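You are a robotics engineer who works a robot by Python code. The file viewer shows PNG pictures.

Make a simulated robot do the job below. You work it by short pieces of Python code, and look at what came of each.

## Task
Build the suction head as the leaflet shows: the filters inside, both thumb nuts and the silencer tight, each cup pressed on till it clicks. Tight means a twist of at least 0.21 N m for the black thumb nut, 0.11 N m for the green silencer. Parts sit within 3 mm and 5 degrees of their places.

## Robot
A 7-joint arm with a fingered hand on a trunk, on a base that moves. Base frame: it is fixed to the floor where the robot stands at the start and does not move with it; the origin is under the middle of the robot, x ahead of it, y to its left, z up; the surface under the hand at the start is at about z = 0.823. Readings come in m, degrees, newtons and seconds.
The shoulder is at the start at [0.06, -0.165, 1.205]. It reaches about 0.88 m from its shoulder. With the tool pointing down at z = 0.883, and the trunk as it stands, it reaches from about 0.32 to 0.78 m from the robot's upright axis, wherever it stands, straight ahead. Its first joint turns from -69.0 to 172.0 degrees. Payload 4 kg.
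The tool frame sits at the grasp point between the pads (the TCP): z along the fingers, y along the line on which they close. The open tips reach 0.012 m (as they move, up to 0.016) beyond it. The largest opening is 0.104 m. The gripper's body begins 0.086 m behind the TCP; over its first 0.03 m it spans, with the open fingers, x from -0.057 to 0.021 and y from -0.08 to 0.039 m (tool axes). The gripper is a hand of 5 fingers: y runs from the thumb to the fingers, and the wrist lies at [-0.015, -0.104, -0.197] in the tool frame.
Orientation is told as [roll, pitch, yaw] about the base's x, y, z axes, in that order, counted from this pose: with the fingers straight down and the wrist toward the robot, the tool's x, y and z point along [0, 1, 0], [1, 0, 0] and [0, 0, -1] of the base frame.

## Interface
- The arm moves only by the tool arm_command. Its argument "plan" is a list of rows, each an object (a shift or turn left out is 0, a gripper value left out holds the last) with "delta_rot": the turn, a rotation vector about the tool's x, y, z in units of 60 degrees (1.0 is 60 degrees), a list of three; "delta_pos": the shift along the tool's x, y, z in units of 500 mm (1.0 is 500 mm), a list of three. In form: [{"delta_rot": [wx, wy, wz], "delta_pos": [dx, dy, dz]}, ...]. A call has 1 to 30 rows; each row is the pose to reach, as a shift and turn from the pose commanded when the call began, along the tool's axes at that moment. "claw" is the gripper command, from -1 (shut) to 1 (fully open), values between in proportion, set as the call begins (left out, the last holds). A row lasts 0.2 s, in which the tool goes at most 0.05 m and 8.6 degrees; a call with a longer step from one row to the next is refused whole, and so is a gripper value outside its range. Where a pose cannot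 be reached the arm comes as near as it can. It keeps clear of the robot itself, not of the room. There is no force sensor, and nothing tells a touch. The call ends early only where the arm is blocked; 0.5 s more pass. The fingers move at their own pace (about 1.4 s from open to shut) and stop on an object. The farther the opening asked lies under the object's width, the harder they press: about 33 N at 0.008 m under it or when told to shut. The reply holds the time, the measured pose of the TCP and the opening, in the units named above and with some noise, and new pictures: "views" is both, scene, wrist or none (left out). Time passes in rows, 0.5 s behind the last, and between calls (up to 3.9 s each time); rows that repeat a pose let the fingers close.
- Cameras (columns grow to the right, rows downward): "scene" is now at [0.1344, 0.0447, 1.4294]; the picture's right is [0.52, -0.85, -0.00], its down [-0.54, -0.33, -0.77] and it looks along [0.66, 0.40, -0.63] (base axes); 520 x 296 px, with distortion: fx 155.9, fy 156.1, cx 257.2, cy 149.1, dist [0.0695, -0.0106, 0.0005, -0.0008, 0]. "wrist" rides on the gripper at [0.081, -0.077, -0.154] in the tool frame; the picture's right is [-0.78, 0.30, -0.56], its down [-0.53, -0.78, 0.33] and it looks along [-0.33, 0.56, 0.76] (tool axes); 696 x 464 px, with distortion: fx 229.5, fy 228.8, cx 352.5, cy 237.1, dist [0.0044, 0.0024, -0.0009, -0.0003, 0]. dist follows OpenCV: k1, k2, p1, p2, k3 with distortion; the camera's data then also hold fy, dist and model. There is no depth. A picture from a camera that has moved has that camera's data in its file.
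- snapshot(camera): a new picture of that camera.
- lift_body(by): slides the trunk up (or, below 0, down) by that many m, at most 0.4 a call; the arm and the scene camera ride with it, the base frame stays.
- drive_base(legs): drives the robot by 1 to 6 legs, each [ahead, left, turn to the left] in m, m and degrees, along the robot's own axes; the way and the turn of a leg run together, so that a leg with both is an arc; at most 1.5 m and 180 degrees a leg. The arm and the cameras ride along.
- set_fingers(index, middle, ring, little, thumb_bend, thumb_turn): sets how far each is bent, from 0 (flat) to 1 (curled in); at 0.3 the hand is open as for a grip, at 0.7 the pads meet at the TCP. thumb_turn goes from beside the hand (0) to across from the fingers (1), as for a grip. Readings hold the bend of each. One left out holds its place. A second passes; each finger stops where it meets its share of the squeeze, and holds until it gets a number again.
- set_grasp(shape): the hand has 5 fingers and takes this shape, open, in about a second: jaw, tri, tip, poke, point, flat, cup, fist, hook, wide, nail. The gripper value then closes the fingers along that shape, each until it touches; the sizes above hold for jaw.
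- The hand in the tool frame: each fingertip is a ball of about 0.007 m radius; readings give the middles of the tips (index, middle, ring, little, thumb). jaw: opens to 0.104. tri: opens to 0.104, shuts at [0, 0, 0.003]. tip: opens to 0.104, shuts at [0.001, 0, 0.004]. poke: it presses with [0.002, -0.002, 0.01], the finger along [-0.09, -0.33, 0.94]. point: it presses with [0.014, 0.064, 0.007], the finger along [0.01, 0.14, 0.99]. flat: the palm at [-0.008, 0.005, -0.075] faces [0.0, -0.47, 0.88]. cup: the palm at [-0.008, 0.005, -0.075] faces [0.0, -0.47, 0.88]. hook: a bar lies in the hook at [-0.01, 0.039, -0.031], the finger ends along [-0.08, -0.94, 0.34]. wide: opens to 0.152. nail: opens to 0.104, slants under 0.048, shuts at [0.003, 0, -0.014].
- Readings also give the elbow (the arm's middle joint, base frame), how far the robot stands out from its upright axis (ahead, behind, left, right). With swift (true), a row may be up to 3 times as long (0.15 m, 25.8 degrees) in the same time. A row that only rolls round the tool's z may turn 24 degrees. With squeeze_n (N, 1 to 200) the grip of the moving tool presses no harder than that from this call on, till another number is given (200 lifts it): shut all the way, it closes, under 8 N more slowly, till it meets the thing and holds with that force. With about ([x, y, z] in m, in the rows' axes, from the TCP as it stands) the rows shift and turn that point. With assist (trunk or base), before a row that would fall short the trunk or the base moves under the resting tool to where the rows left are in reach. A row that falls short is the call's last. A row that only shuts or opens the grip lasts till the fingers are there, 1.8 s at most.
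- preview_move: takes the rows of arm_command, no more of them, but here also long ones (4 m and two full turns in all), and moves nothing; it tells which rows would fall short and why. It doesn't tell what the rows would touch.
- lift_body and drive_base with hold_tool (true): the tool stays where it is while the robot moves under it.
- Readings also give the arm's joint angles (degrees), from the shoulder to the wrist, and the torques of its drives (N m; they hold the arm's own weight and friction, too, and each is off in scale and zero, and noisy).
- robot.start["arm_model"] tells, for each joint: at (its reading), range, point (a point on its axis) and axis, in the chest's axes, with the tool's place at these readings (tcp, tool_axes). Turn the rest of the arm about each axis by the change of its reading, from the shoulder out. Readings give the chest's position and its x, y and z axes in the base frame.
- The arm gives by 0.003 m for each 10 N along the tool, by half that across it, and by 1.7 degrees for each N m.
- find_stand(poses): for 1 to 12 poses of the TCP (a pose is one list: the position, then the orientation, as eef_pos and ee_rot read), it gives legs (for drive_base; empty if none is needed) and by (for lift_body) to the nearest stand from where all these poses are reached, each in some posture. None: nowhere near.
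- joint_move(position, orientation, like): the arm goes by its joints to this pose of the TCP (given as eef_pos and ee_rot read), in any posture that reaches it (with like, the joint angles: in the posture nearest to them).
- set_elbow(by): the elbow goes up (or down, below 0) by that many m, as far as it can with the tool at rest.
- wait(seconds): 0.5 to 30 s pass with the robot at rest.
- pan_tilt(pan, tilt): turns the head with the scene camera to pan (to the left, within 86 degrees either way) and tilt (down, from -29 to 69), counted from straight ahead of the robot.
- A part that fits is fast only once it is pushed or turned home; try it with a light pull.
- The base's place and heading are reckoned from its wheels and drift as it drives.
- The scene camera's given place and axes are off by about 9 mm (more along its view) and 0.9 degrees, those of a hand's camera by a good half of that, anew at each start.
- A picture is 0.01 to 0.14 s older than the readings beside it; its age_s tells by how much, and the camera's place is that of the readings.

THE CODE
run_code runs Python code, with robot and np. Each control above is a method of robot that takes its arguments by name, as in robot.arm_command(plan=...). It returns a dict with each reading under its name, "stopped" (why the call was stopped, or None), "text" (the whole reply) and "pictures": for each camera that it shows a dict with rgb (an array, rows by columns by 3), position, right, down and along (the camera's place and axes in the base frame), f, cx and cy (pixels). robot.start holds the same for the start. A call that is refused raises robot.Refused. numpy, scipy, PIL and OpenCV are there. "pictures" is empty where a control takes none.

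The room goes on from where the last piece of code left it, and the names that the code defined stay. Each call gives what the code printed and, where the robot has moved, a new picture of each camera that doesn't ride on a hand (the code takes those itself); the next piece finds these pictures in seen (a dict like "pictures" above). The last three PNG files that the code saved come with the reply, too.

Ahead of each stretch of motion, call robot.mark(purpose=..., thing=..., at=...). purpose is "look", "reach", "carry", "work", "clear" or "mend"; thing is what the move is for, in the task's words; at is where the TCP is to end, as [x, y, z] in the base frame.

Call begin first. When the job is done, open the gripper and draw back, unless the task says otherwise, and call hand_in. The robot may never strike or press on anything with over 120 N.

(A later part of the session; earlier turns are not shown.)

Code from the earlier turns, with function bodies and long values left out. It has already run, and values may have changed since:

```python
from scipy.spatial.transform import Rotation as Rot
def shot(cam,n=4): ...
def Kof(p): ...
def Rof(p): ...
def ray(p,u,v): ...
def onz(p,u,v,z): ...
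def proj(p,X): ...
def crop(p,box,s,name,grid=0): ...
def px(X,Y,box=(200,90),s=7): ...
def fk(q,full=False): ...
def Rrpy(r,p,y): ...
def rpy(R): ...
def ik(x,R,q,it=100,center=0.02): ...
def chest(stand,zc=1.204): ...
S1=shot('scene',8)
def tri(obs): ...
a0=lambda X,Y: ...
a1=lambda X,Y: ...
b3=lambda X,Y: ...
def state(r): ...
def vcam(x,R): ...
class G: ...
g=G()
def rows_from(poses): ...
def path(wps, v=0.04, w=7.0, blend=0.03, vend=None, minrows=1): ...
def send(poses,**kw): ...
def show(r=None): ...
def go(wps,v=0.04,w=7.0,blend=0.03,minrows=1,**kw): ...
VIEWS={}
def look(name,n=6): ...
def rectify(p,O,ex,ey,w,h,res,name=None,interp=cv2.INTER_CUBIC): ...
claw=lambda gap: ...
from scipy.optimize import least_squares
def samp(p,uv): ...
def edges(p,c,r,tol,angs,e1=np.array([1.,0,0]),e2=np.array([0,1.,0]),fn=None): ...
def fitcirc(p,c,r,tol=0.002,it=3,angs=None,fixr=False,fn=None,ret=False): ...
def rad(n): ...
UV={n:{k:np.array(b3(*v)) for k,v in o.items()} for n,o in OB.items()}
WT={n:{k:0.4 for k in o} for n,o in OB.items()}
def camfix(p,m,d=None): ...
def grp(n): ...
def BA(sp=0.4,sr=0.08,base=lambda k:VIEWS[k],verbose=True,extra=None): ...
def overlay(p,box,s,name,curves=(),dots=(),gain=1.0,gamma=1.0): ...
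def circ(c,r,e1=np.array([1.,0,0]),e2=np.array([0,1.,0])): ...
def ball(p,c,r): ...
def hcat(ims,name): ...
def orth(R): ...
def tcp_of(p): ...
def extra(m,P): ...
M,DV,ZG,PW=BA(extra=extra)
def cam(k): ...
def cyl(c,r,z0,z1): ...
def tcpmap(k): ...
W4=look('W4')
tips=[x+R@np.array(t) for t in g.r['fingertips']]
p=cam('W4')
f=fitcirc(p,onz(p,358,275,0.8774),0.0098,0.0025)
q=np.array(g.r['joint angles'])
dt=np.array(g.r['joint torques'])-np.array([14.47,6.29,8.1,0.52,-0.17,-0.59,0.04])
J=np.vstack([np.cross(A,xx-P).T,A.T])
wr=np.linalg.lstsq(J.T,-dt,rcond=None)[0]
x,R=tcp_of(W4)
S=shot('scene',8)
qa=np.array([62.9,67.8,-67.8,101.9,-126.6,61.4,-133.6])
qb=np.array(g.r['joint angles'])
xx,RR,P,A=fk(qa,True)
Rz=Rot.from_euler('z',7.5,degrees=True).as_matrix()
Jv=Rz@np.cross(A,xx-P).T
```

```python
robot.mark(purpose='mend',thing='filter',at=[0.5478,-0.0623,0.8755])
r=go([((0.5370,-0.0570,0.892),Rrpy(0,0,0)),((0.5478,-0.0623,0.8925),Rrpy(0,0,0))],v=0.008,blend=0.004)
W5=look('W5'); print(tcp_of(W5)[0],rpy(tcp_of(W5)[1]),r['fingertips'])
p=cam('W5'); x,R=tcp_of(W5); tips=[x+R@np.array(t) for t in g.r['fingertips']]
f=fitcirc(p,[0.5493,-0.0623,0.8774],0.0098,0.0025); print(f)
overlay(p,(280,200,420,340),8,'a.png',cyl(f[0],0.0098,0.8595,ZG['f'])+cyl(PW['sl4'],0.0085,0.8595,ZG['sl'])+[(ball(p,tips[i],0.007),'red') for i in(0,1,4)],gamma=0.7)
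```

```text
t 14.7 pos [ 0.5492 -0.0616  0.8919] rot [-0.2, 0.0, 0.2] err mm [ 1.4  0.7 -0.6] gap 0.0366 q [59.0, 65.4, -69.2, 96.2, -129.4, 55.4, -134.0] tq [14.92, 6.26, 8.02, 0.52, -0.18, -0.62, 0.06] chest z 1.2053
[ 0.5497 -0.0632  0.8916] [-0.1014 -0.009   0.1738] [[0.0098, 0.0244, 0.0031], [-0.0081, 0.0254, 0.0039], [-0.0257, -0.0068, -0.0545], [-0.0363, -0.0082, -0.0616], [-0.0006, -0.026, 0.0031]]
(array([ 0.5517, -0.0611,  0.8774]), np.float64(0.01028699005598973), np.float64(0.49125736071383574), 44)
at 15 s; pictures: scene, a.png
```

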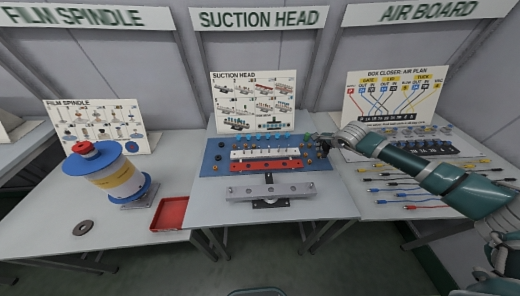

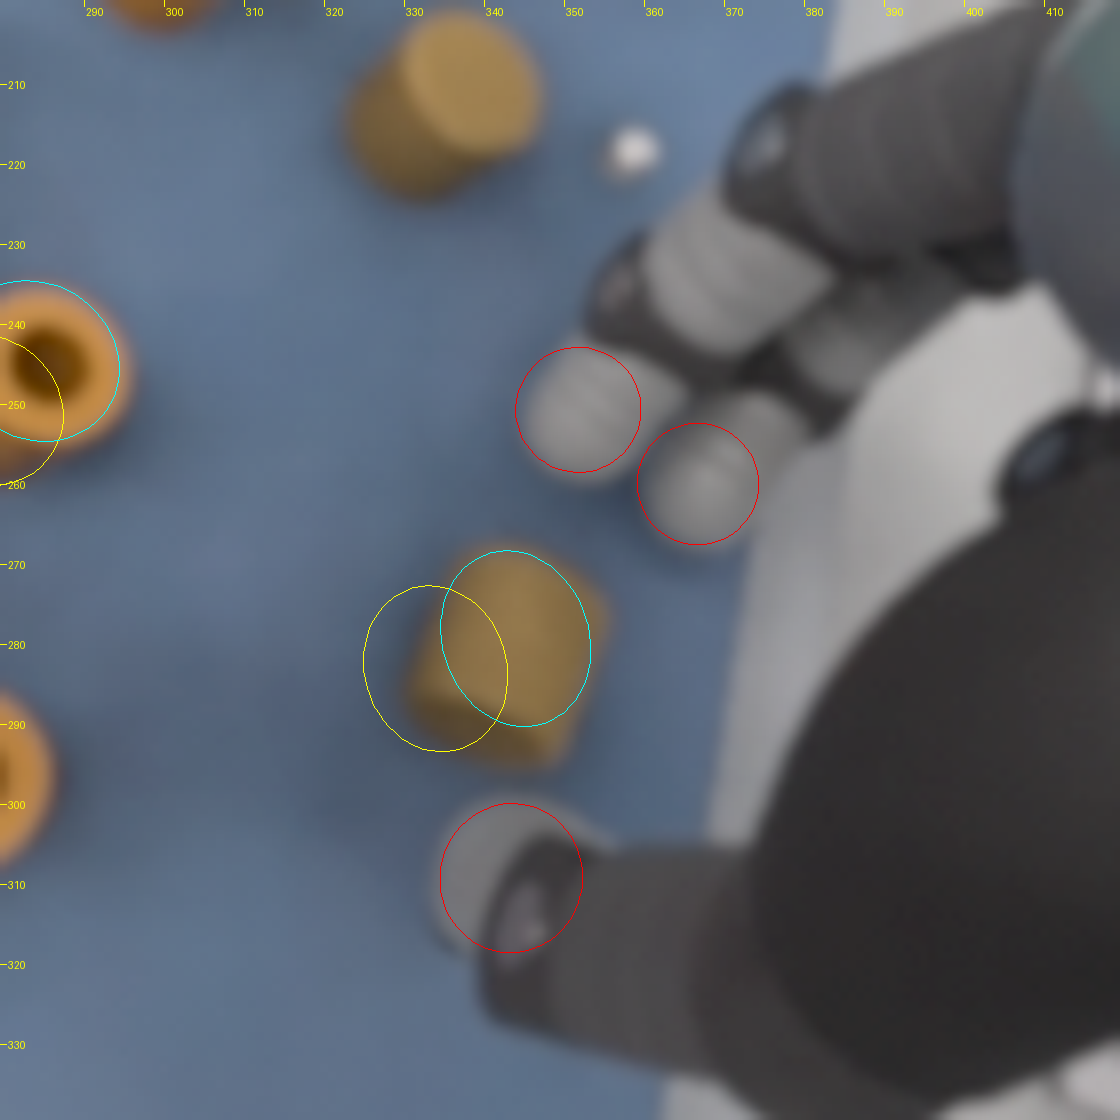

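```python
from scipy.spatial import ConvexHull
def basis(a):
    a=np.array(a,float); a/=np.linalg.norm(a); e1=np.cross(a,[0,0,1.]) if abs(a[2])<0.9 else np.cross(a,[0,1.,0]); e1/=np.linalg.norm(e1); return a,e1,np.cross(a,e1)
def rings(c,a,prof):
    a,e1,e2=basis(a); return [circ(np.array(c)+h*a,r,e1,e2) for h,r in prof]
def hull2d(p,cs):
    uv=proj(p,np.vstack(cs)); return uv[ConvexHull(uv).vertices]
def resample(H,n):
    Hc=np.vstack([H,H[:1]]); d=np.r_[0,np.cumsum(np.linalg.norm(np.diff(Hc,axis=0),axis=1))]; t=np.linspace(0,d[-1],n,endpoint=False)
    P=np.stack([np.interp(t,d,Hc[:,k]) for k in(0,1)],1); T=np.roll(P,-1,0)-np.roll(P,1,0); T/=np.linalg.norm(T,axis=1)[:,None]
    return P,np.stack([T[:,1],-T[:,0]],1)
def sdist(H,Q):
    T=np.roll(H,-1,0)-H; N=np.stack([T[:,1],-T[:,0]],1); N/=np.linalg.norm(N,axis=1)[:,None]+1e-12
    return (Q@N.T-(N*H).sum(1)).max(1)
brown=lambda I:(I[...,0]-I[...,2])
def fitsil(p,model,v0,fn,rng=3.0,it=4,prior=None,keep=None,n=60,ming=2.0):
    v=np.array(v0,float); v00=v.copy()
    for k in range(it):
        P,N=resample(hull2d(p,model(v)),n); t=np.linspace(-rng,rng,25)
        I=samp(p,(P[:,None,:]+t[None,:,None]*N[:,None,:]).reshape(-1,2)).reshape(n,25,3); Gd=-np.gradient(fn(I),axis=1)/(t[1]-t[0]); Q=[]
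        for i in range(n):
            j=np.argmax(Gd[i])
            if j in(0,24) or Gd[i,j]<ming: continue
            a,b,c=Gd[i,j-1:j+2]; q=P[i]+(t[j]+0.5*(a-c)/(a-2*b+c-1e-9)*(t[1]-t[0]))*N[i]
            if keep is None or keep(q,I[i]): Q.append(q)
        Q=np.array(Q)
        f=lambda v:np.r_[sdist(hull2d(p,model(v)),Q),[] if prior is None else (v-v00)/np.array(prior)*0.3]
        s=least_squares(f,v,loss='cauchy',f_scale=0.4,diff_step=None); v=s.x; rng=max(2.0,rng*0.75)
    return v,float(np.median(np.abs(s.fun[:len(Q)]))),len(Q)
p=cam('W5'); ZM=0.8595
lying=lambda v:rings([v[0]*1e-3,v[1]*1e-3,ZM+0.0098],[np.cos(np.radians(v[2])),np.sin(np.radians(v[2])),0],[(-v[3]/2e3,v[4]/1e3),(v[3]/2e3,v[4]/1e3)])
c0=onz(p,343,281,ZM+0.0098)
v,res,n=fitsil(p,lying,[c0[0]*1e3,c0[1]*1e3,0,18,9.8],brown,rng=4); print(v,res,n); LY=v
overlay(p,(315,250,385,320),12,'a.png',lying(v),gamma=0.7)
def reach(x,R,q=None):
    cp=np.array(g.r['chest position']); Rc=np.array(g.r['chest axes']).T
    return ik(Rc.T@(np.array(x)-cp),Rc.T@R,g.r['joint angles'] if q is None else q,80)
def Rlean(yaw,lean): return Rrpy(0,0,yaw)@Rot.from_euler('y',-lean,degrees=True).as_matrix()   # lean>0: hand's top toward the index side
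print(Rlean(0,30)[:,2])
for yaw,lean in((v[2]-90,35),(v[2]-90,-30),(v[2]+90,-30),(v[2]+90,35),(0,40),(0,-35),(-45,40),(-45,-35)):
    q,e=reach([v[0]*1e-3,v[1]*1e-3,0.872],Rlean(yaw,lean)); print(round(yaw),lean,q.round(),round(e,4))
```

```text
[552.5409 -64.618   -1.3171  17.8329   9.5528] 0.11515141610351876 60
[ 0.    -0.5   -0.866]
-91 35 [  78.   15.  -99.   16. -116.  111.  -94.] 0.0146
-91 -30 [  78.   51. -103.   95. -142.   90.  -16.] 0.0
89 -30 [  75.   25.  -57.    4.  -83.  108. -172.] 0.488
89 35 [  38.   51.  -26.   73.  -89.   62. -172.] 0.5608
0 40 [  86.   47. -115.   93. -148.   78. -119.] 0.0
0 -35 [  35.   64.  -43.   80.  -81.   37. -169.] 0.0
-45 40 [  87.   27. -119.   60. -118.   95. -102.] 0.0
-45 -35 [  36.   67.  -54.  102. -157.   50.  -64.] 0.0
at 15 s; pictures: a.png
```

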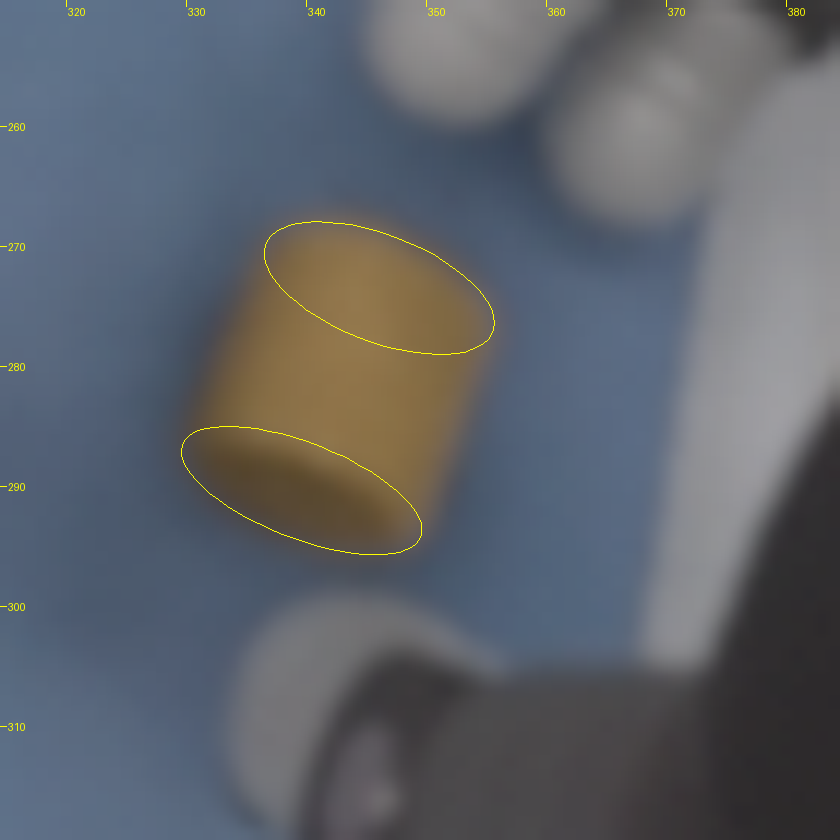

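```python
Rg=Rlean(-91.3,-32); cL=np.array([LY[0]*1e-3,LY[1]*1e-3,ZM+0.0096])
robot.mark(purpose='mend',thing='filter',at=cL.round(4).tolist())
g.x=tcp_of(W5)[0]
hov=cL-0.05*Rg[:,2]
P=path([(g.x+[0,0,0.028],Rrpy(0,0,-8)),(hov,Rg)],v=0.015,w=7.5,blend=0.02)
print(robot.preview_move(plan=rows_from(P))['text'])
r=send(P); show()
r=robot.set_grasp(shape='tip'); g.r=r; show(); print(r['fingertips'],r['bend'])
W6=look('W6'); print(tcp_of(W6)[0],g.x,np.degrees(Rot.from_matrix(tcp_of(W6)[1]@g.R.T).as_rotvec()))
overlay(cam('W6'),(0,0,696,464),3,'b.png',lying(LY),[X for n,X in PW.items() if (X-cam('W6')['position'])@cam('W6')['along']>0.05])
S=shot('scene',8); crop(S,(240,90,380,220),8,'a.png',10)
```

```text
every row is in reach
fingertips at the last pose, as now bent (base frame): [[0.535, -0.089, 0.913], [0.521, -0.09, 0.904], [0.476, -0.056, 0.945], [0.463, -0.054, 0.945], [0.528, -0.038, 0.909]]
t 18.4 pos [ 0.5259 -0.0633  0.9113] rot [31.9, -0.4, -91.3] err mm [-0.2  0.7 -0.2] gap 0.0366 q [58.0, 54.6, -71.9, 105.5, -154.5, 104.0, -26.1] tq [14.79, 5.22, 7.26, 1.44, -0.52, 0.18, 0.06] chest z 1.2064
t 19.3 pos [ 0.526  -0.0631  0.9115] rot [31.9, -0.3, -91.3] err mm [-0.1  0.9 -0. ] gap 0.0927 q [57.9, 54.5, -71.8, 105.5, -154.5, 104.0, -26.1] tq [14.72, 5.5, 6.5, 1.52, -0.6, 0.16, 0.06] chest z 1.2064
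[[-0.0001, 0.0583, 0.0023], [-0.009, -0.0042, -0.0429], [-0.0257, -0.0068, -0.0545], [-0.0363, -0.0082, -0.0616], [0.0005, -0.0589, 0.0023]] [0.31, 0.91, 0.95, 0.96, 0.33, 0.97]
[ 0.526  -0.063   0.9113] [ 0.5261 -0.064   0.9115] [-0.0189  0.1556  0.0017]
at 23 s; pictures: scene, a.png
```

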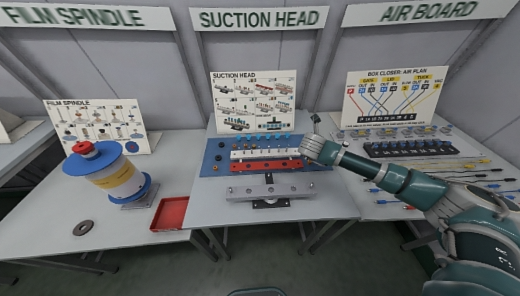

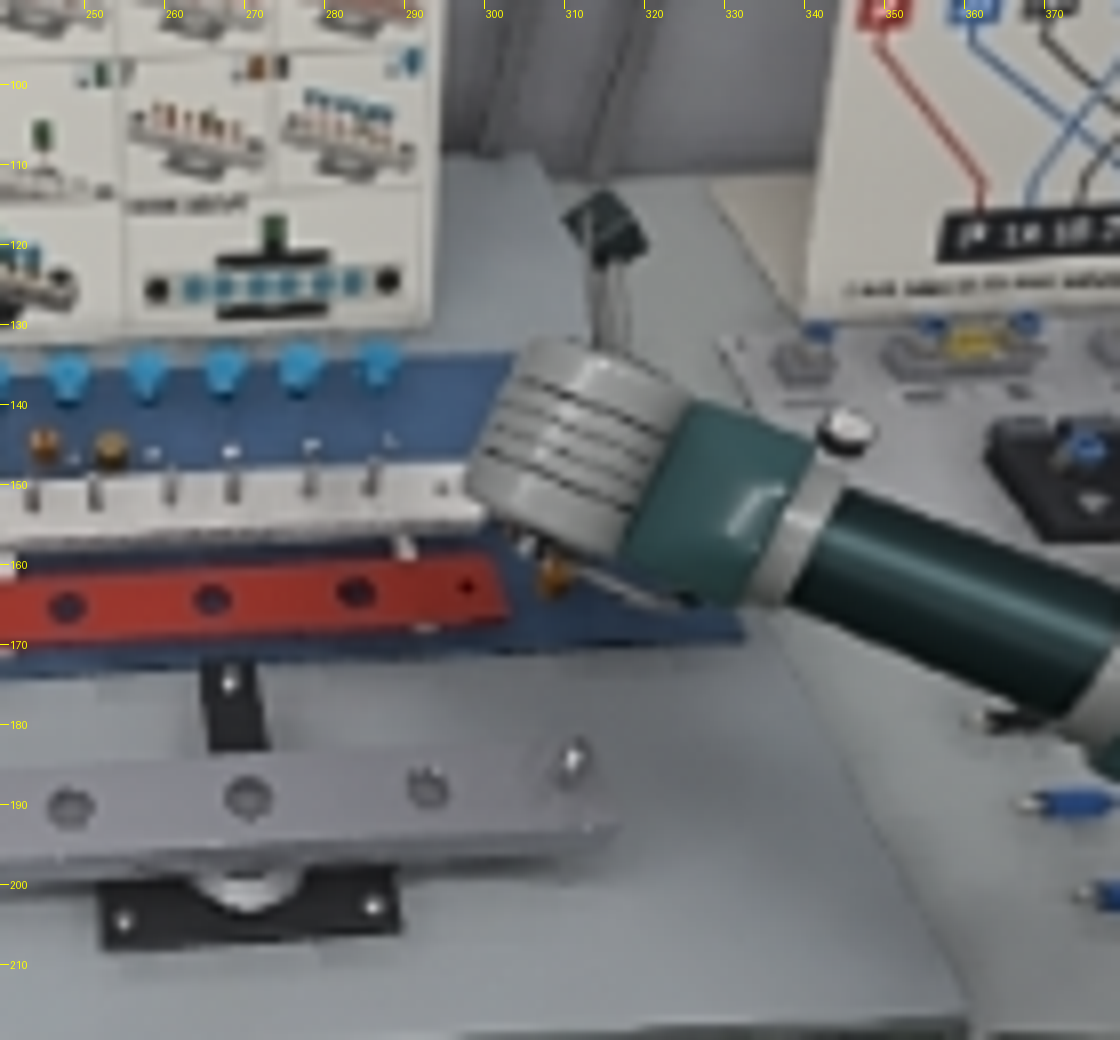

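View /workdir/runs/start0/b.png

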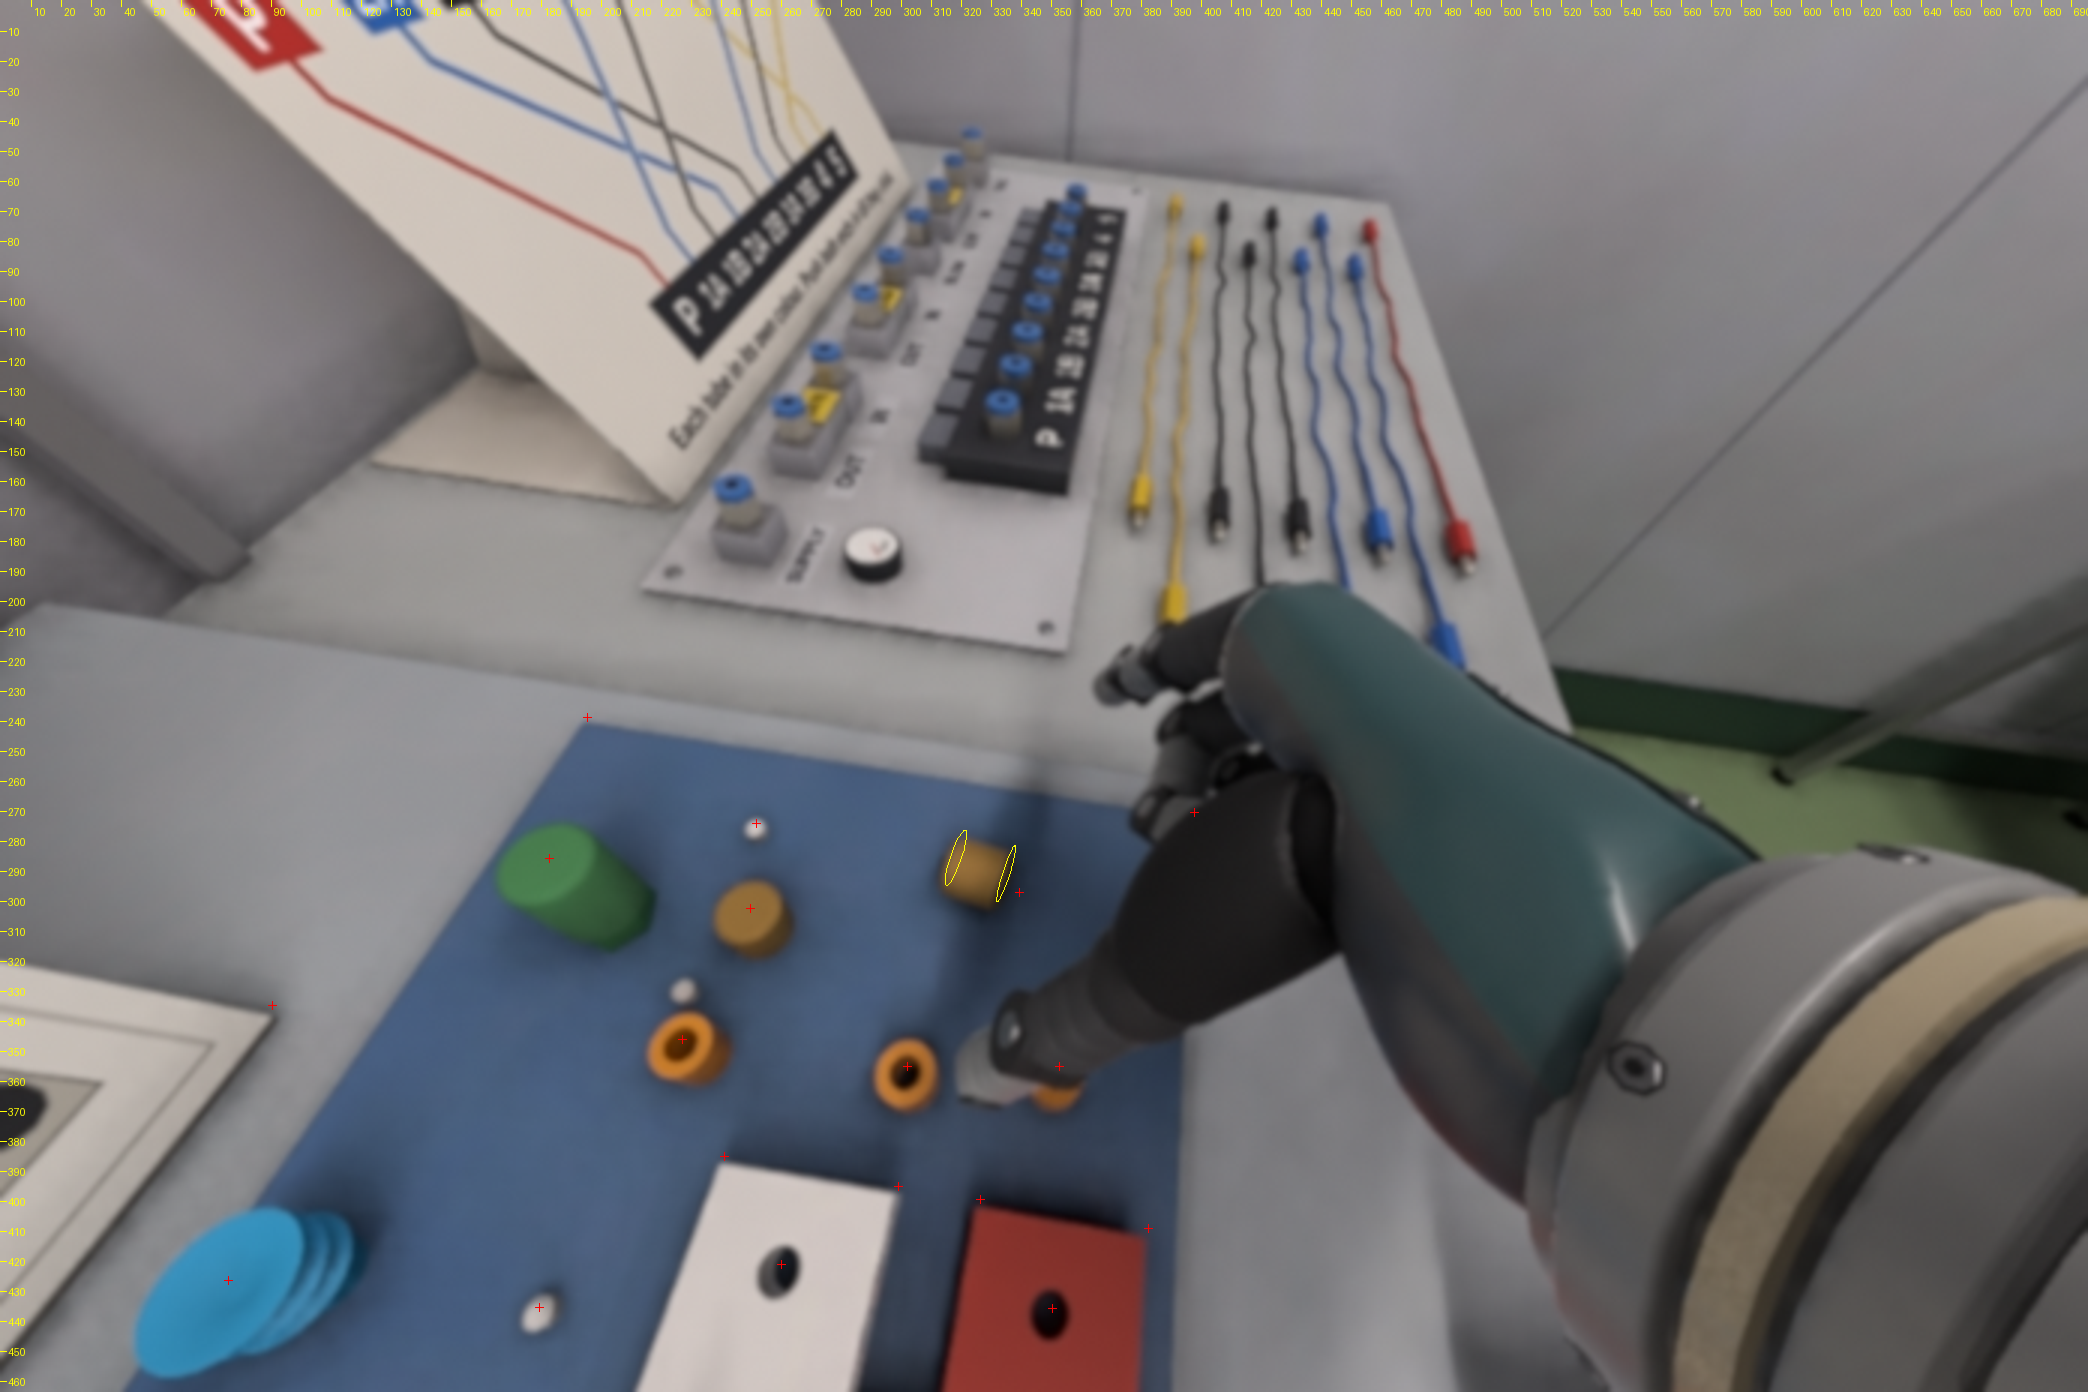

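```python
def rad(n):
    if n.startswith('cup'): return 0.0133
    if n in('f1','f2','f3'): return 0.0096
    if n=='green': return 0.012
    if n in('gas1','gas2','gas3') or n.startswith('well'): return 0.011
    if n in('plL','plR','gasL','gasR','nut1','nut2') or n.startswith('sl'): return 0.0043
    return None
def handmask(uv):
    u,v=uv; return (u>405 and v>190 and v>190+(u-440)*0.7) or (u>365 and 250<v<345) 
def inimg(p,X,m=6):
    if (X-p['position'])@p['along']<0.05: return None
    uv=proj(p,X)[0]
    return uv if (m<uv[0]<696-m and m<uv[1]<464-m and not handmask(uv)) else None
def blob(p,uv,rpx):
    u0,v0=uv
    for it in range(3):
        U,V=np.meshgrid(np.arange(-rpx,rpx+.01,0.25)+u0,np.arange(-rpx,rpx+.01,0.25)+v0); I=samp(p,np.c_[U.ravel(),V.ravel()])[:,0]
        ins=(np.hypot(U-u0,V-v0)<=rpx).ravel(); lo=np.percentile(I[ins],30); hi=I[ins].max()
        w=np.clip(I-(lo+0.55*(hi-lo)),0,None)*ins
        if hi-lo<50: return None
        u0,v0=(w@U.ravel())/w.sum(),(w@V.ravel())/w.sum()
    return np.array([u0,v0])
TH=np.radians(7.15); FX=np.array([np.cos(TH),np.sin(TH),0]); LY_=np.array([-np.sin(TH),np.cos(TH),0]); UP=np.array([0,0,1.])
def lineedge(p,X0,d,n,L,tol=0.0025,t0=0.003,N=14):
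    ts=np.linspace(t0,L,N); rr=np.linspace(-tol,tol,31); X=X0+ts[:,None,None]*d+rr[None,:,None]*n
    uv=proj(p,X.reshape(-1,3)); I=samp(p,uv).reshape(N,31,3); Gd=np.linalg.norm(np.gradient(I,axis=1),axis=2); out=[]
    ok=((uv[:,0]>1)&(uv[:,0]<694)&(uv[:,1]>1)&(uv[:,1]<462)).reshape(N,-1).all(1)
    for i in range(N):
        k=np.argmax(Gd[i])
        if ok[i] and 0<k<30 and not handmask(uv[i*31+15]):
            a,b,c=Gd[i,k-1:k+2]; out.append((ts[i],rr[k]+0.5*(a-c)/(a-2*b+c-1e-9)*(rr[1]-rr[0])))
    return np.array(out)
def corner(p,X,name,L=0.03):
    sf=-1 if name[-2]=='F' else 1; sl=-1 if name[-1]=='L' else 1; X=X.copy()
    for it in range(2):
        A=lineedge(p,X,sf*FX,LY_,L); B_=lineedge(p,X,sl*LY_,FX,L)
        if len(A)<9 or len(B_)<9: return None
        ca=np.polyfit(A[:,0],A[:,1],1); cb=np.polyfit(B_[:,0],B_[:,1],1)
        if np.std(np.polyval(ca,A[:,0])-A[:,1])>0.00025 or np.std(np.polyval(cb,B_[:,0])-B_[:,1])>0.00025 or abs(ca[0])>0.04 or abs(cb[0])>0.04: return None
        X=X+ca[1]*LY_+cb[1]*FX
    return X
GONE=set()
def addview(k,p=None,maxd=3.5,only=None,verbose=True):
    p=p or cam(k); s=''
    for n,X in PW.items():
        if n in GONE or (only and n not in only): continue
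        uv=inimg(p,X)
        if uv is None: continue
        new=None
        if rad(n):
            f=fitcirc(p,X,rad(n),0.0028)
            if f and f[2]<0.2 and f[3]>40 and abs(f[1]-rad(n))<0.0012: new=proj(p,f[0])[0]; w=1.0 if not(n.startswith('cup') or n in('green','f1','f2','f3')) else 0.6
        elif n.startswith('peg'):
            new=blob(p,uv,max(4,0.006*229/np.linalg.norm(X-p['position']))); w=0.5
        elif n[-2:] in('FL','FR','NL','NR'):
            Y=corner(p,X,n); w=0.7
            if Y is not None: new=proj(p,Y)[0]
        if new is not None and np.linalg.norm(new-uv)<maxd:
            UV.setdefault(n,{})[k]=new; WT.setdefault(n,{})[k]=w; s+=' %s%s'%(n,(new-uv).round(1))
    if verbose: print(k,s)
GONE.add('f3'); del PW['f3']; F3=UV.pop('f3')
for k in('W4','W5','W6'): addview(k,maxd=5)
M,DV,ZG,PW=BA(extra=extra)
for k in('W1','W2','W3','W4','W5','W6'): addview(k,verbose=False,maxd=2)
M,DV,ZG,PW=BA(extra=extra); print(extra(M,PW)*0.8)
ZM=ZG['f']-0.018
for k in('W5','W6'):
    v,res,n=fitsil(cam(k),lying,LY,brown,rng=4); print(k,v,res,n)
print(tcpmap('W6')[0],ZM)
```

```text
W4  plR[-0.9  0.9] plFR[-0.7  0.4] peg5[-0.5  1.2] peg6[-0.9  0.9] sl3[-1.1  0.8] f2[-0.9  0.5] peg4[-0.2  1.5] peg8[-0.8  0.6] sl4[-1.1  0.6] sl5[-1.2  0.2] gasR[-0.6  0.4] gas3[0.6 0.7] gasFR[-0.8 -0.4] gasNR[-1.7  0.2] matNR[-1.4  1. ] matFR[-0.9  0.2] plNR[-0.8  0.4]
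W5  plR[1.9 1. ] plFR[1.8 0.5] peg5[1.8 1.1] peg6[1.5 1.1] green[1.3 0.1] sl3[1.1 1. ] f2[1.3 0.7] peg4[2.2 1.6] peg8[0.5 0.5] cup5[2.1 1.7] cup6[1.8 1.1] sl4[1.5 0.6] sl5[1.8 0.3] gasR[2.7 0.5] gas3[4.8 0.9] gasFR[ 2.1 -0.4] gasNR[1.8 0.3] matNR[1.3 0.7] matFR[0.5 0.3] plNR[2.1 0.4]
W6  plR[-0.9  2.5] plFR[-1.3  2. ] peg6[-1.4  3.4] green[-1.   1.7] sl3[-0.7  2. ] f2[-0.7  1.3] peg8[-0.4  1.7] cup6[-2.1  2.4] sl4[-0.9  1.9] gasR[-0.9  2. ] gasFR[-1.7  2. ] gasNR[-0.9  2.7] matFR[-1.3  1.1] plNR[-0.8  2.1]
cost 56.54609511285446 409 mount [ 0.3667  0.154   0.3803 -2.4891  1.1077 -5.4681] sd [0.0894 0.0905 0.1208 0.4354 0.4403 1.0999]
{'W1': [-0.04, -0.02, -0.04, -0.17, -0.27, 0.23], 'W2': [0.03, 0.01, -0.0, 0.14, -0.06, -0.03], 'W3': [0.03, 0.02, 0.01, 0.1, 0.65, -1.33], 'W4': [-0.0, -0.03, 0.04, 0.14, -0.35, 0.89], 'W5': [0.05, 0.01, 0.01, -0.2, 1.16, -0.19], 'W6': [-0.07, 0.02, 0.0, -0.02, -0.47, 0.04]}
{'cup': (np.float64(0.8863), np.float64(1.16)), 'f': (np.float64(0.877), np.float64(1.3)), 'gas': (np.float64(0.8707), np.float64(1.21)), 'mat': (np.float64(0.8576), np.float64(1.6)), 'nut': (np.float64(0.8721), np.float64(1.59)), 'peg': (np.float64(0.8626), np.float64(1.2)), 'pl': (np.float64(0.8815), np.float64(1.18)), 'sl': (np.float64(0.8758), np.float64(1.18)), 'st': (np.float64(0.9074), np.float64(1.14))}
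{'W1': 0.69, 'W2': 0.45, 'W3': 0.64, 'W4': 0.32, 'W5': 0.35, 'W6': 0.34}
cost 46.50085366309415 409 mount [ 0.3561  0.1222  0.374  -2.3928  1.0429 -5.5298] sd [0.0893 0.0886 0.1185 0.4278 0.44   1.0997]
{'W1': [-0.05, -0.03, -0.02, -0.11, -0.29, 0.17], 'W2': [0.03, 0.02, 0.02, 0.13, 0.0, -0.06], 'W3': [0.05, 0.02, 0.01, 0.13, 0.57, -1.57], 'W4': [-0.0, -0.02, 0.03, 0.09, -0.38, 0.92], 'W5': [0.03, 0.02, -0.0, -0.22, 1.15, -0.14], 'W6': [-0.08, 0.02, -0.01, -0.02, -0.47, 0.09]}
{'cup': (np.float64(0.8859), np.float64(1.2)), 'f': (np.float64(0.8769), np.float64(1.3)), 'gas': (np.float64(0.8707), np.float64(1.2)), 'mat': (np.float64(0.8567), np.float64(1.45)), 'nut': (np.float64(0.8719), np.float64(1.57)), 'peg': (np.float64(0.8629), np.float64(1.18)), 'pl': (np.float64(0.8814), np.float64(1.17)), 'sl': (np.float64(0.8756), np.float64(1.17)), 'st': (np.float64(0.9073), np.float64(1.13))}
{'W1': 0.58, 'W2': 0.42, 'W3': 0.4, 'W4': 0.24, 'W5': 0.37, 'W6': 0.4}
[-0.2892 -0.5671  1.1478  1.0856  1.4142  1.3366 -0.4611  0.1185 -0.275   0.2884]
W5 [552.7279 -63.1773  -1.3447  17.8852   9.5898] 0.11575822329697161 60
W6 [553.7224 -63.1     -2.8354  17.5823   9.6209] 0.18620718137890435 60
[ 0.5259 -0.0637  0.9115] 0.8588696122493814
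at 23 s; pictures: none, as the robot has not moved
```

```python
Rg=Rlean(-92,-32); cL=np.array([0.5533,-0.0631,ZM+0.0101]); g.x=tcpmap('W6')[0]
tgt=cL-Rg@np.array([0.0005,0,0.0033])
r=go([(tgt,Rg)],v=0.006,claw=claw(0.036)); print(r['fingertips'])
def locate(k,verbose=True,maxd=5,sp=0.8,sr=0.08,only=None):
    # pose of this view against the map (map held fixed)
    for it in range(2):
        for n in UV: UV[n].pop(k,None)
        addview(k,maxd=maxd if it==0 else 2,verbose=False,only=only)
        ns=[n for n in PW if k in UV.get(n,{})]
        if len(ns)<2: DV[k]=np.zeros(6); print('few features',ns); break
        X=np.array([PW[n] for n in ns]); U=np.array([UV[n][k] for n in ns]); w=np.array([WT[n][k] for n in ns])[:,None]
        f=lambda d:np.r_[((proj(camfix(VIEWS[k],M,d),X)-U)*w/0.2).ravel(),d/np.array([sr]*3+[sp]*3)]
        s=least_squares(f,np.zeros(6),loss='soft_l1',f_scale=1.5); DV[k]=s.x
    x,R=tcpmap(k)
    if verbose: print(k,'n',len(ns),'rms',round(float(np.sqrt(np.mean(s.fun[:-6]**2)))*0.2,2) if len(ns)>1 else None,'d',DV[k].round(2),'TCP',x,'vs cmd mm',((x-g.x)*1000).round(1),'rot err',np.degrees(Rot.from_matrix(R@g.R.T).as_rotvec()).round(2))
    return x,R
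look('W7'); x,R=locate('W7'); p=cam('W7')
v,res,n=fitsil(p,lying,[553.3,-63.1,-2,17.8,9.6],brown,rng=4); print(v,res,n)
tips=[x+R@np.array(t) for t in g.r['fingertips']]; print(tips[0],tips[4])
overlay(p,(290,215,420,340),8,'a.png',lying(v)+[(ball(p,tips[i],0.007),'red') for i in(0,4)],gamma=0.7)
```

```text
t 27.9 pos [ 0.5502 -0.0636  0.8716] rot [31.9, -0.2, -91.8] err mm [-0.9 -0.6  0.1] gap 0.0348 q [62.4, 51.4, -81.7, 96.8, -152.9, 97.0, -22.0] tq [16.29, 5.56, 6.54, 0.97, -0.57, 0.14, -0.02] chest z 1.2041
[[-0.0002, 0.0245, 0.0044], [-0.0088, -0.004, -0.0468], [-0.0257, -0.0068, -0.0545], [-0.0363, -0.0082, -0.0616], [-0.0002, -0.026, 0.0034]]
W7 n 10 rms 0.06 d [-0.03  0.    0.02  0.06 -1.44  0.06] TCP [ 0.55   -0.0634  0.8713] vs cmd mm [-1.1 -0.3 -0.2] rot err [-0.02  0.18  0.17]
[553.4412 -62.9187  -1.7897  18.892    9.7542] 0.11923799234671151 60
[ 0.5514 -0.0879  0.8675] [ 0.5524 -0.0374  0.8683]
at 28 s; pictures: scene, a.png
```

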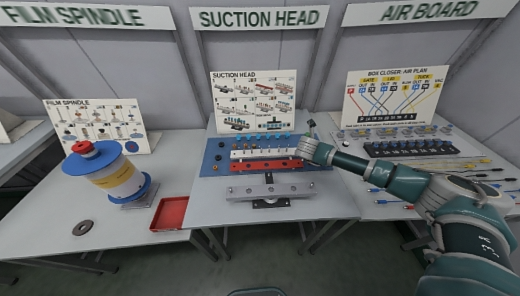

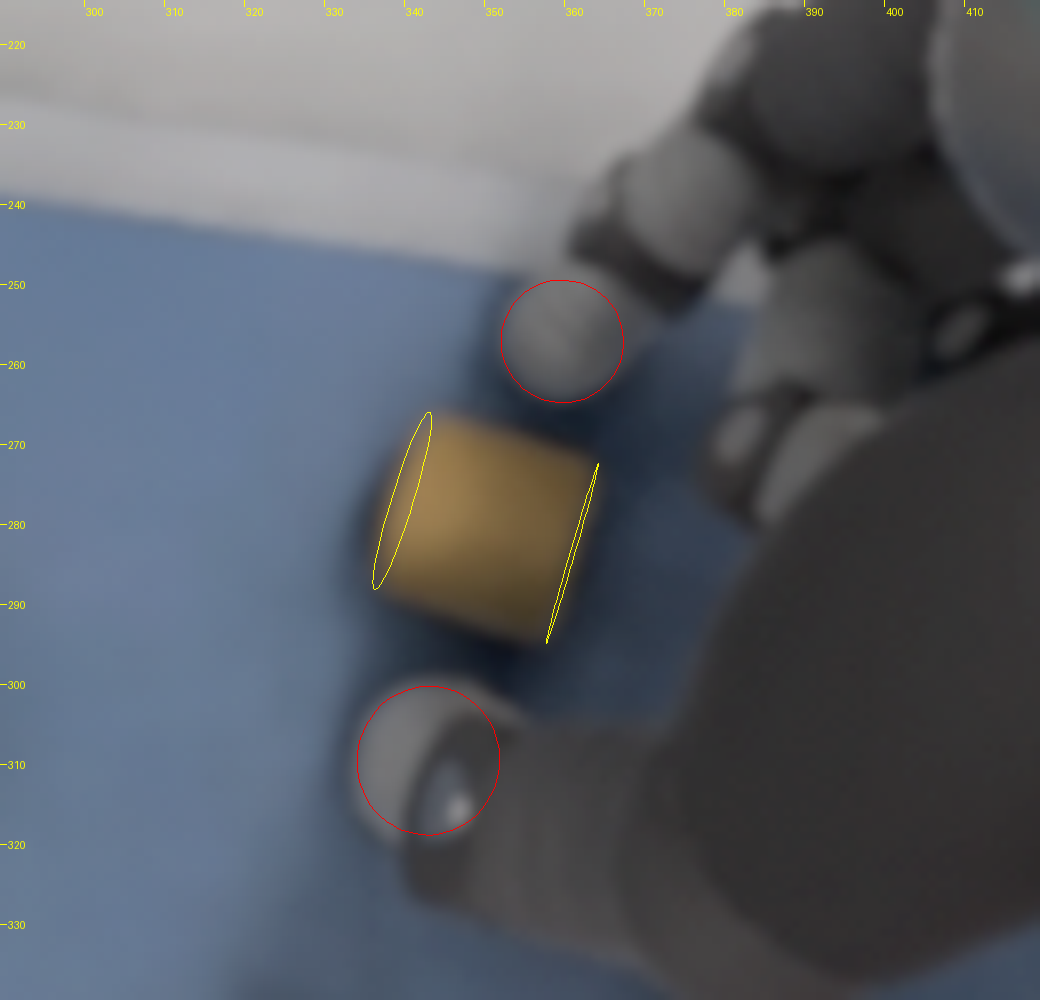

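```python
def grip(c,n=None):
    kw=dict(claw=c); 
    if n: kw['squeeze_n']=n
    r=send([(g.x,g.R)],**kw); print('grip t',r['time'],'gap',r['finger_gap'],'tips',r['fingertips'][0],r['fingertips'][1],r['fingertips'][4],'tq',r['joint torques']); return r
r=grip(-1,10)
Rr=Rlean(-10,41)
q,e=reach([0.55,-0.063,0.875],Rr); print(q.round(),e)
P=path([(g.x+[0,0,0.04],Rg),(np.array([0.548,-0.062,0.925]),Rlean(-50,0)),(np.array([0.548,-0.060,0.905]),Rr)],v=0.01,w=7.5,blend=0.015)
print(len(P),robot.preview_move(plan=rows_from(P))['text'])
look('W8'); x,R=locate('W8'); p=cam('W8')
v,res,n=fitsil(p,lying,[553.3,-63.1,-2,17.8,9.6],brown,rng=3); print(v,res,n)
tips=[x+R@np.array(t) for t in g.r['fingertips']]; print(tips[0],tips[4])
overlay(p,(290,215,420,340),8,'a.png',lying(v)+[(ball(p,tips[i],0.007),'red') for i in(0,4)],gamma=0.7)
```

```text
grip t 29.6 gap 0.0146 tips [0.0011, 0.0122, 0.004] [-0.009, -0.0026, -0.0519] [-0.0006, -0.0163, 0.0038] tq [16.5, 4.35, 7.12, 1.15, -0.61, 0.3, 0.03]
[  90.   42. -120.   89. -140.   83. -113.] 2.947029410288249e-16
21 every row is in reach
fingertips at the last pose, as now bent (base frame): [[0.56, -0.064, 0.902], [0.549, -0.032, 0.951], [0.545, -0.038, 0.968], [0.544, -0.042, 0.979], [0.532, -0.06, 0.904]]
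W8 n 10 rms 0.06 d [-0.03  0.01  0.03  0.07 -2.03  0.02] TCP [ 0.55   -0.0638  0.8715] vs cmd mm [-1.1 -0.7 -0. ] rot err [-0.02  0.2   0.18]
[553.1    -61.963   -1.4638  19.5907   8.5295] 0.1690500946655078 48
[ 0.5527 -0.076   0.8687] [ 0.5521 -0.0475  0.8679]
at 30 s; pictures: scene, a.png
```

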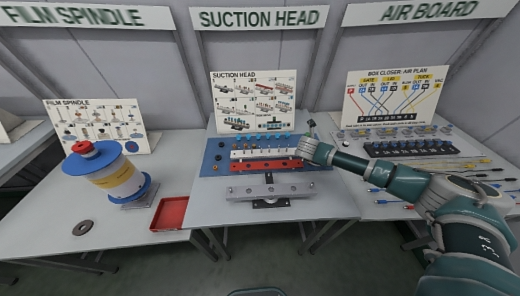

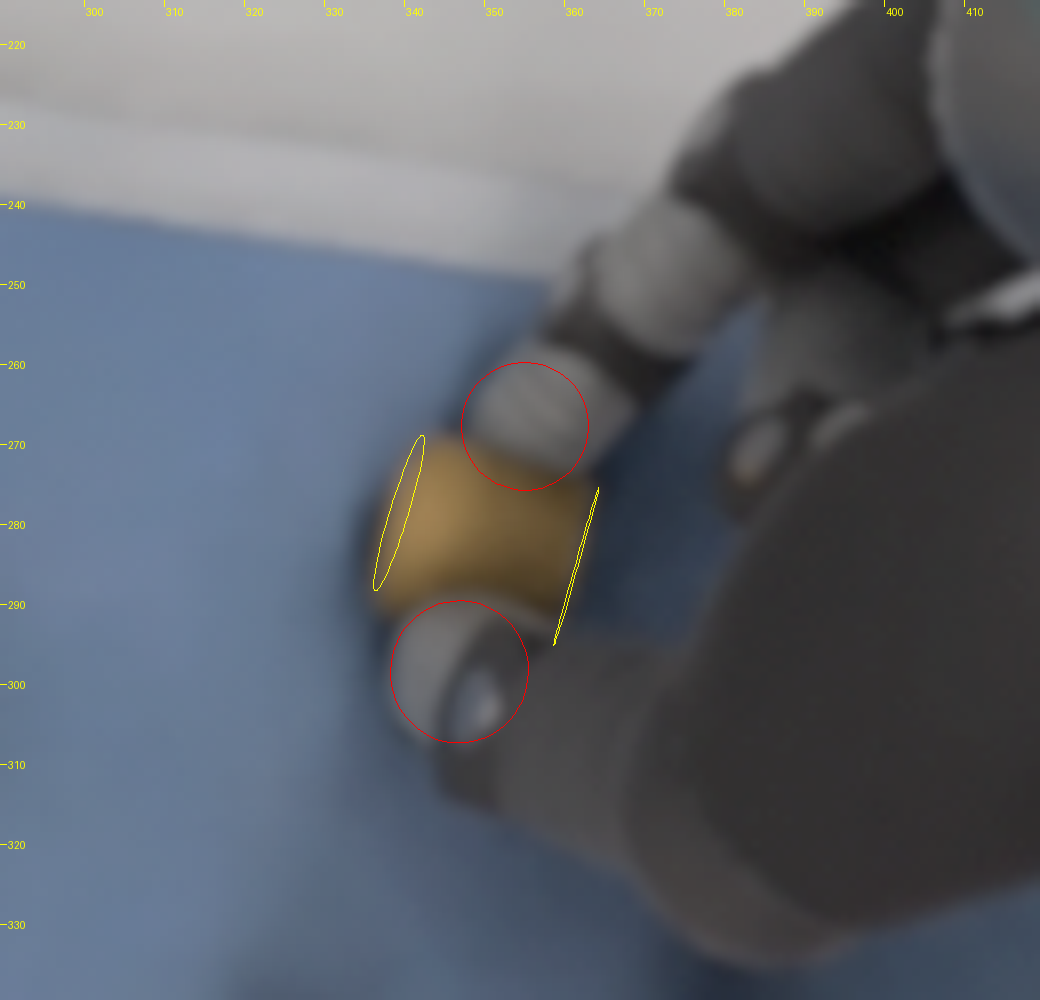

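```python
r=send(P); show(); print(r['fingertips'][0],r['fingertips'][4])
look('W9'); x,R=locate('W9'); p=cam('W9')
# filter in the tool frame, from the grasp
x8,R8=tcpmap('W8'); ct=R8.T@(np.array([0.5531,-0.0620,ZM+0.0096])-x8); at=R8.T@np.array([1,-0.026,0]); print(ct,at)
c=x+R@ct; a=R@at; print(c,a)
tips=[x+R@np.array(t) for t in g.r['fingertips']]
overlay(p,(290,215,420,340),8,'a.png',rings(c,a,[(-0.009,0.0096),(0.009,0.0096)])+[(ball(p,tips[i],0.007),'red') for i in(0,4)],gamma=0.7)
crop(VIEWS['W9'],(0,0,696,464),2,'b.png',20)
S=shot('scene',8); crop(S,(240,90,380,220),8,'c.png',10)
```

```text
t 34.2 pos [ 0.5488 -0.0604  0.9049] rot [-41.2, -0.1, -9.8] err mm [ 0.8 -0.4 -0.1] gap 0.0129 q [81.1, 45.8, -101.0, 92.4, -147.5, 92.6, -121.8] tq [18.14, 2.58, 6.34, -0.47, -0.73, 0.2, 0.06] chest z 1.2041
[0.0007, 0.0132, 0.0041] [0.0007, -0.0158, 0.0018]
W9 n 10 rms 0.13 d [-0.01 -0.07 -0.17 -0.06 -1.01  1.11] TCP [ 0.5476 -0.0603  0.9064] vs cmd mm [-0.4 -0.3  1.4] rot err [-0.12 -0.02 -0.01]
[ 0.0009 -0.0019  0.0042] [ 0.8501 -0.0058  0.5272]
[ 0.5454 -0.062   0.9027] [ 0.0459  0.2904 -0.9562]
at 34 s; pictures: scene, a.png, b.png, c.png
```

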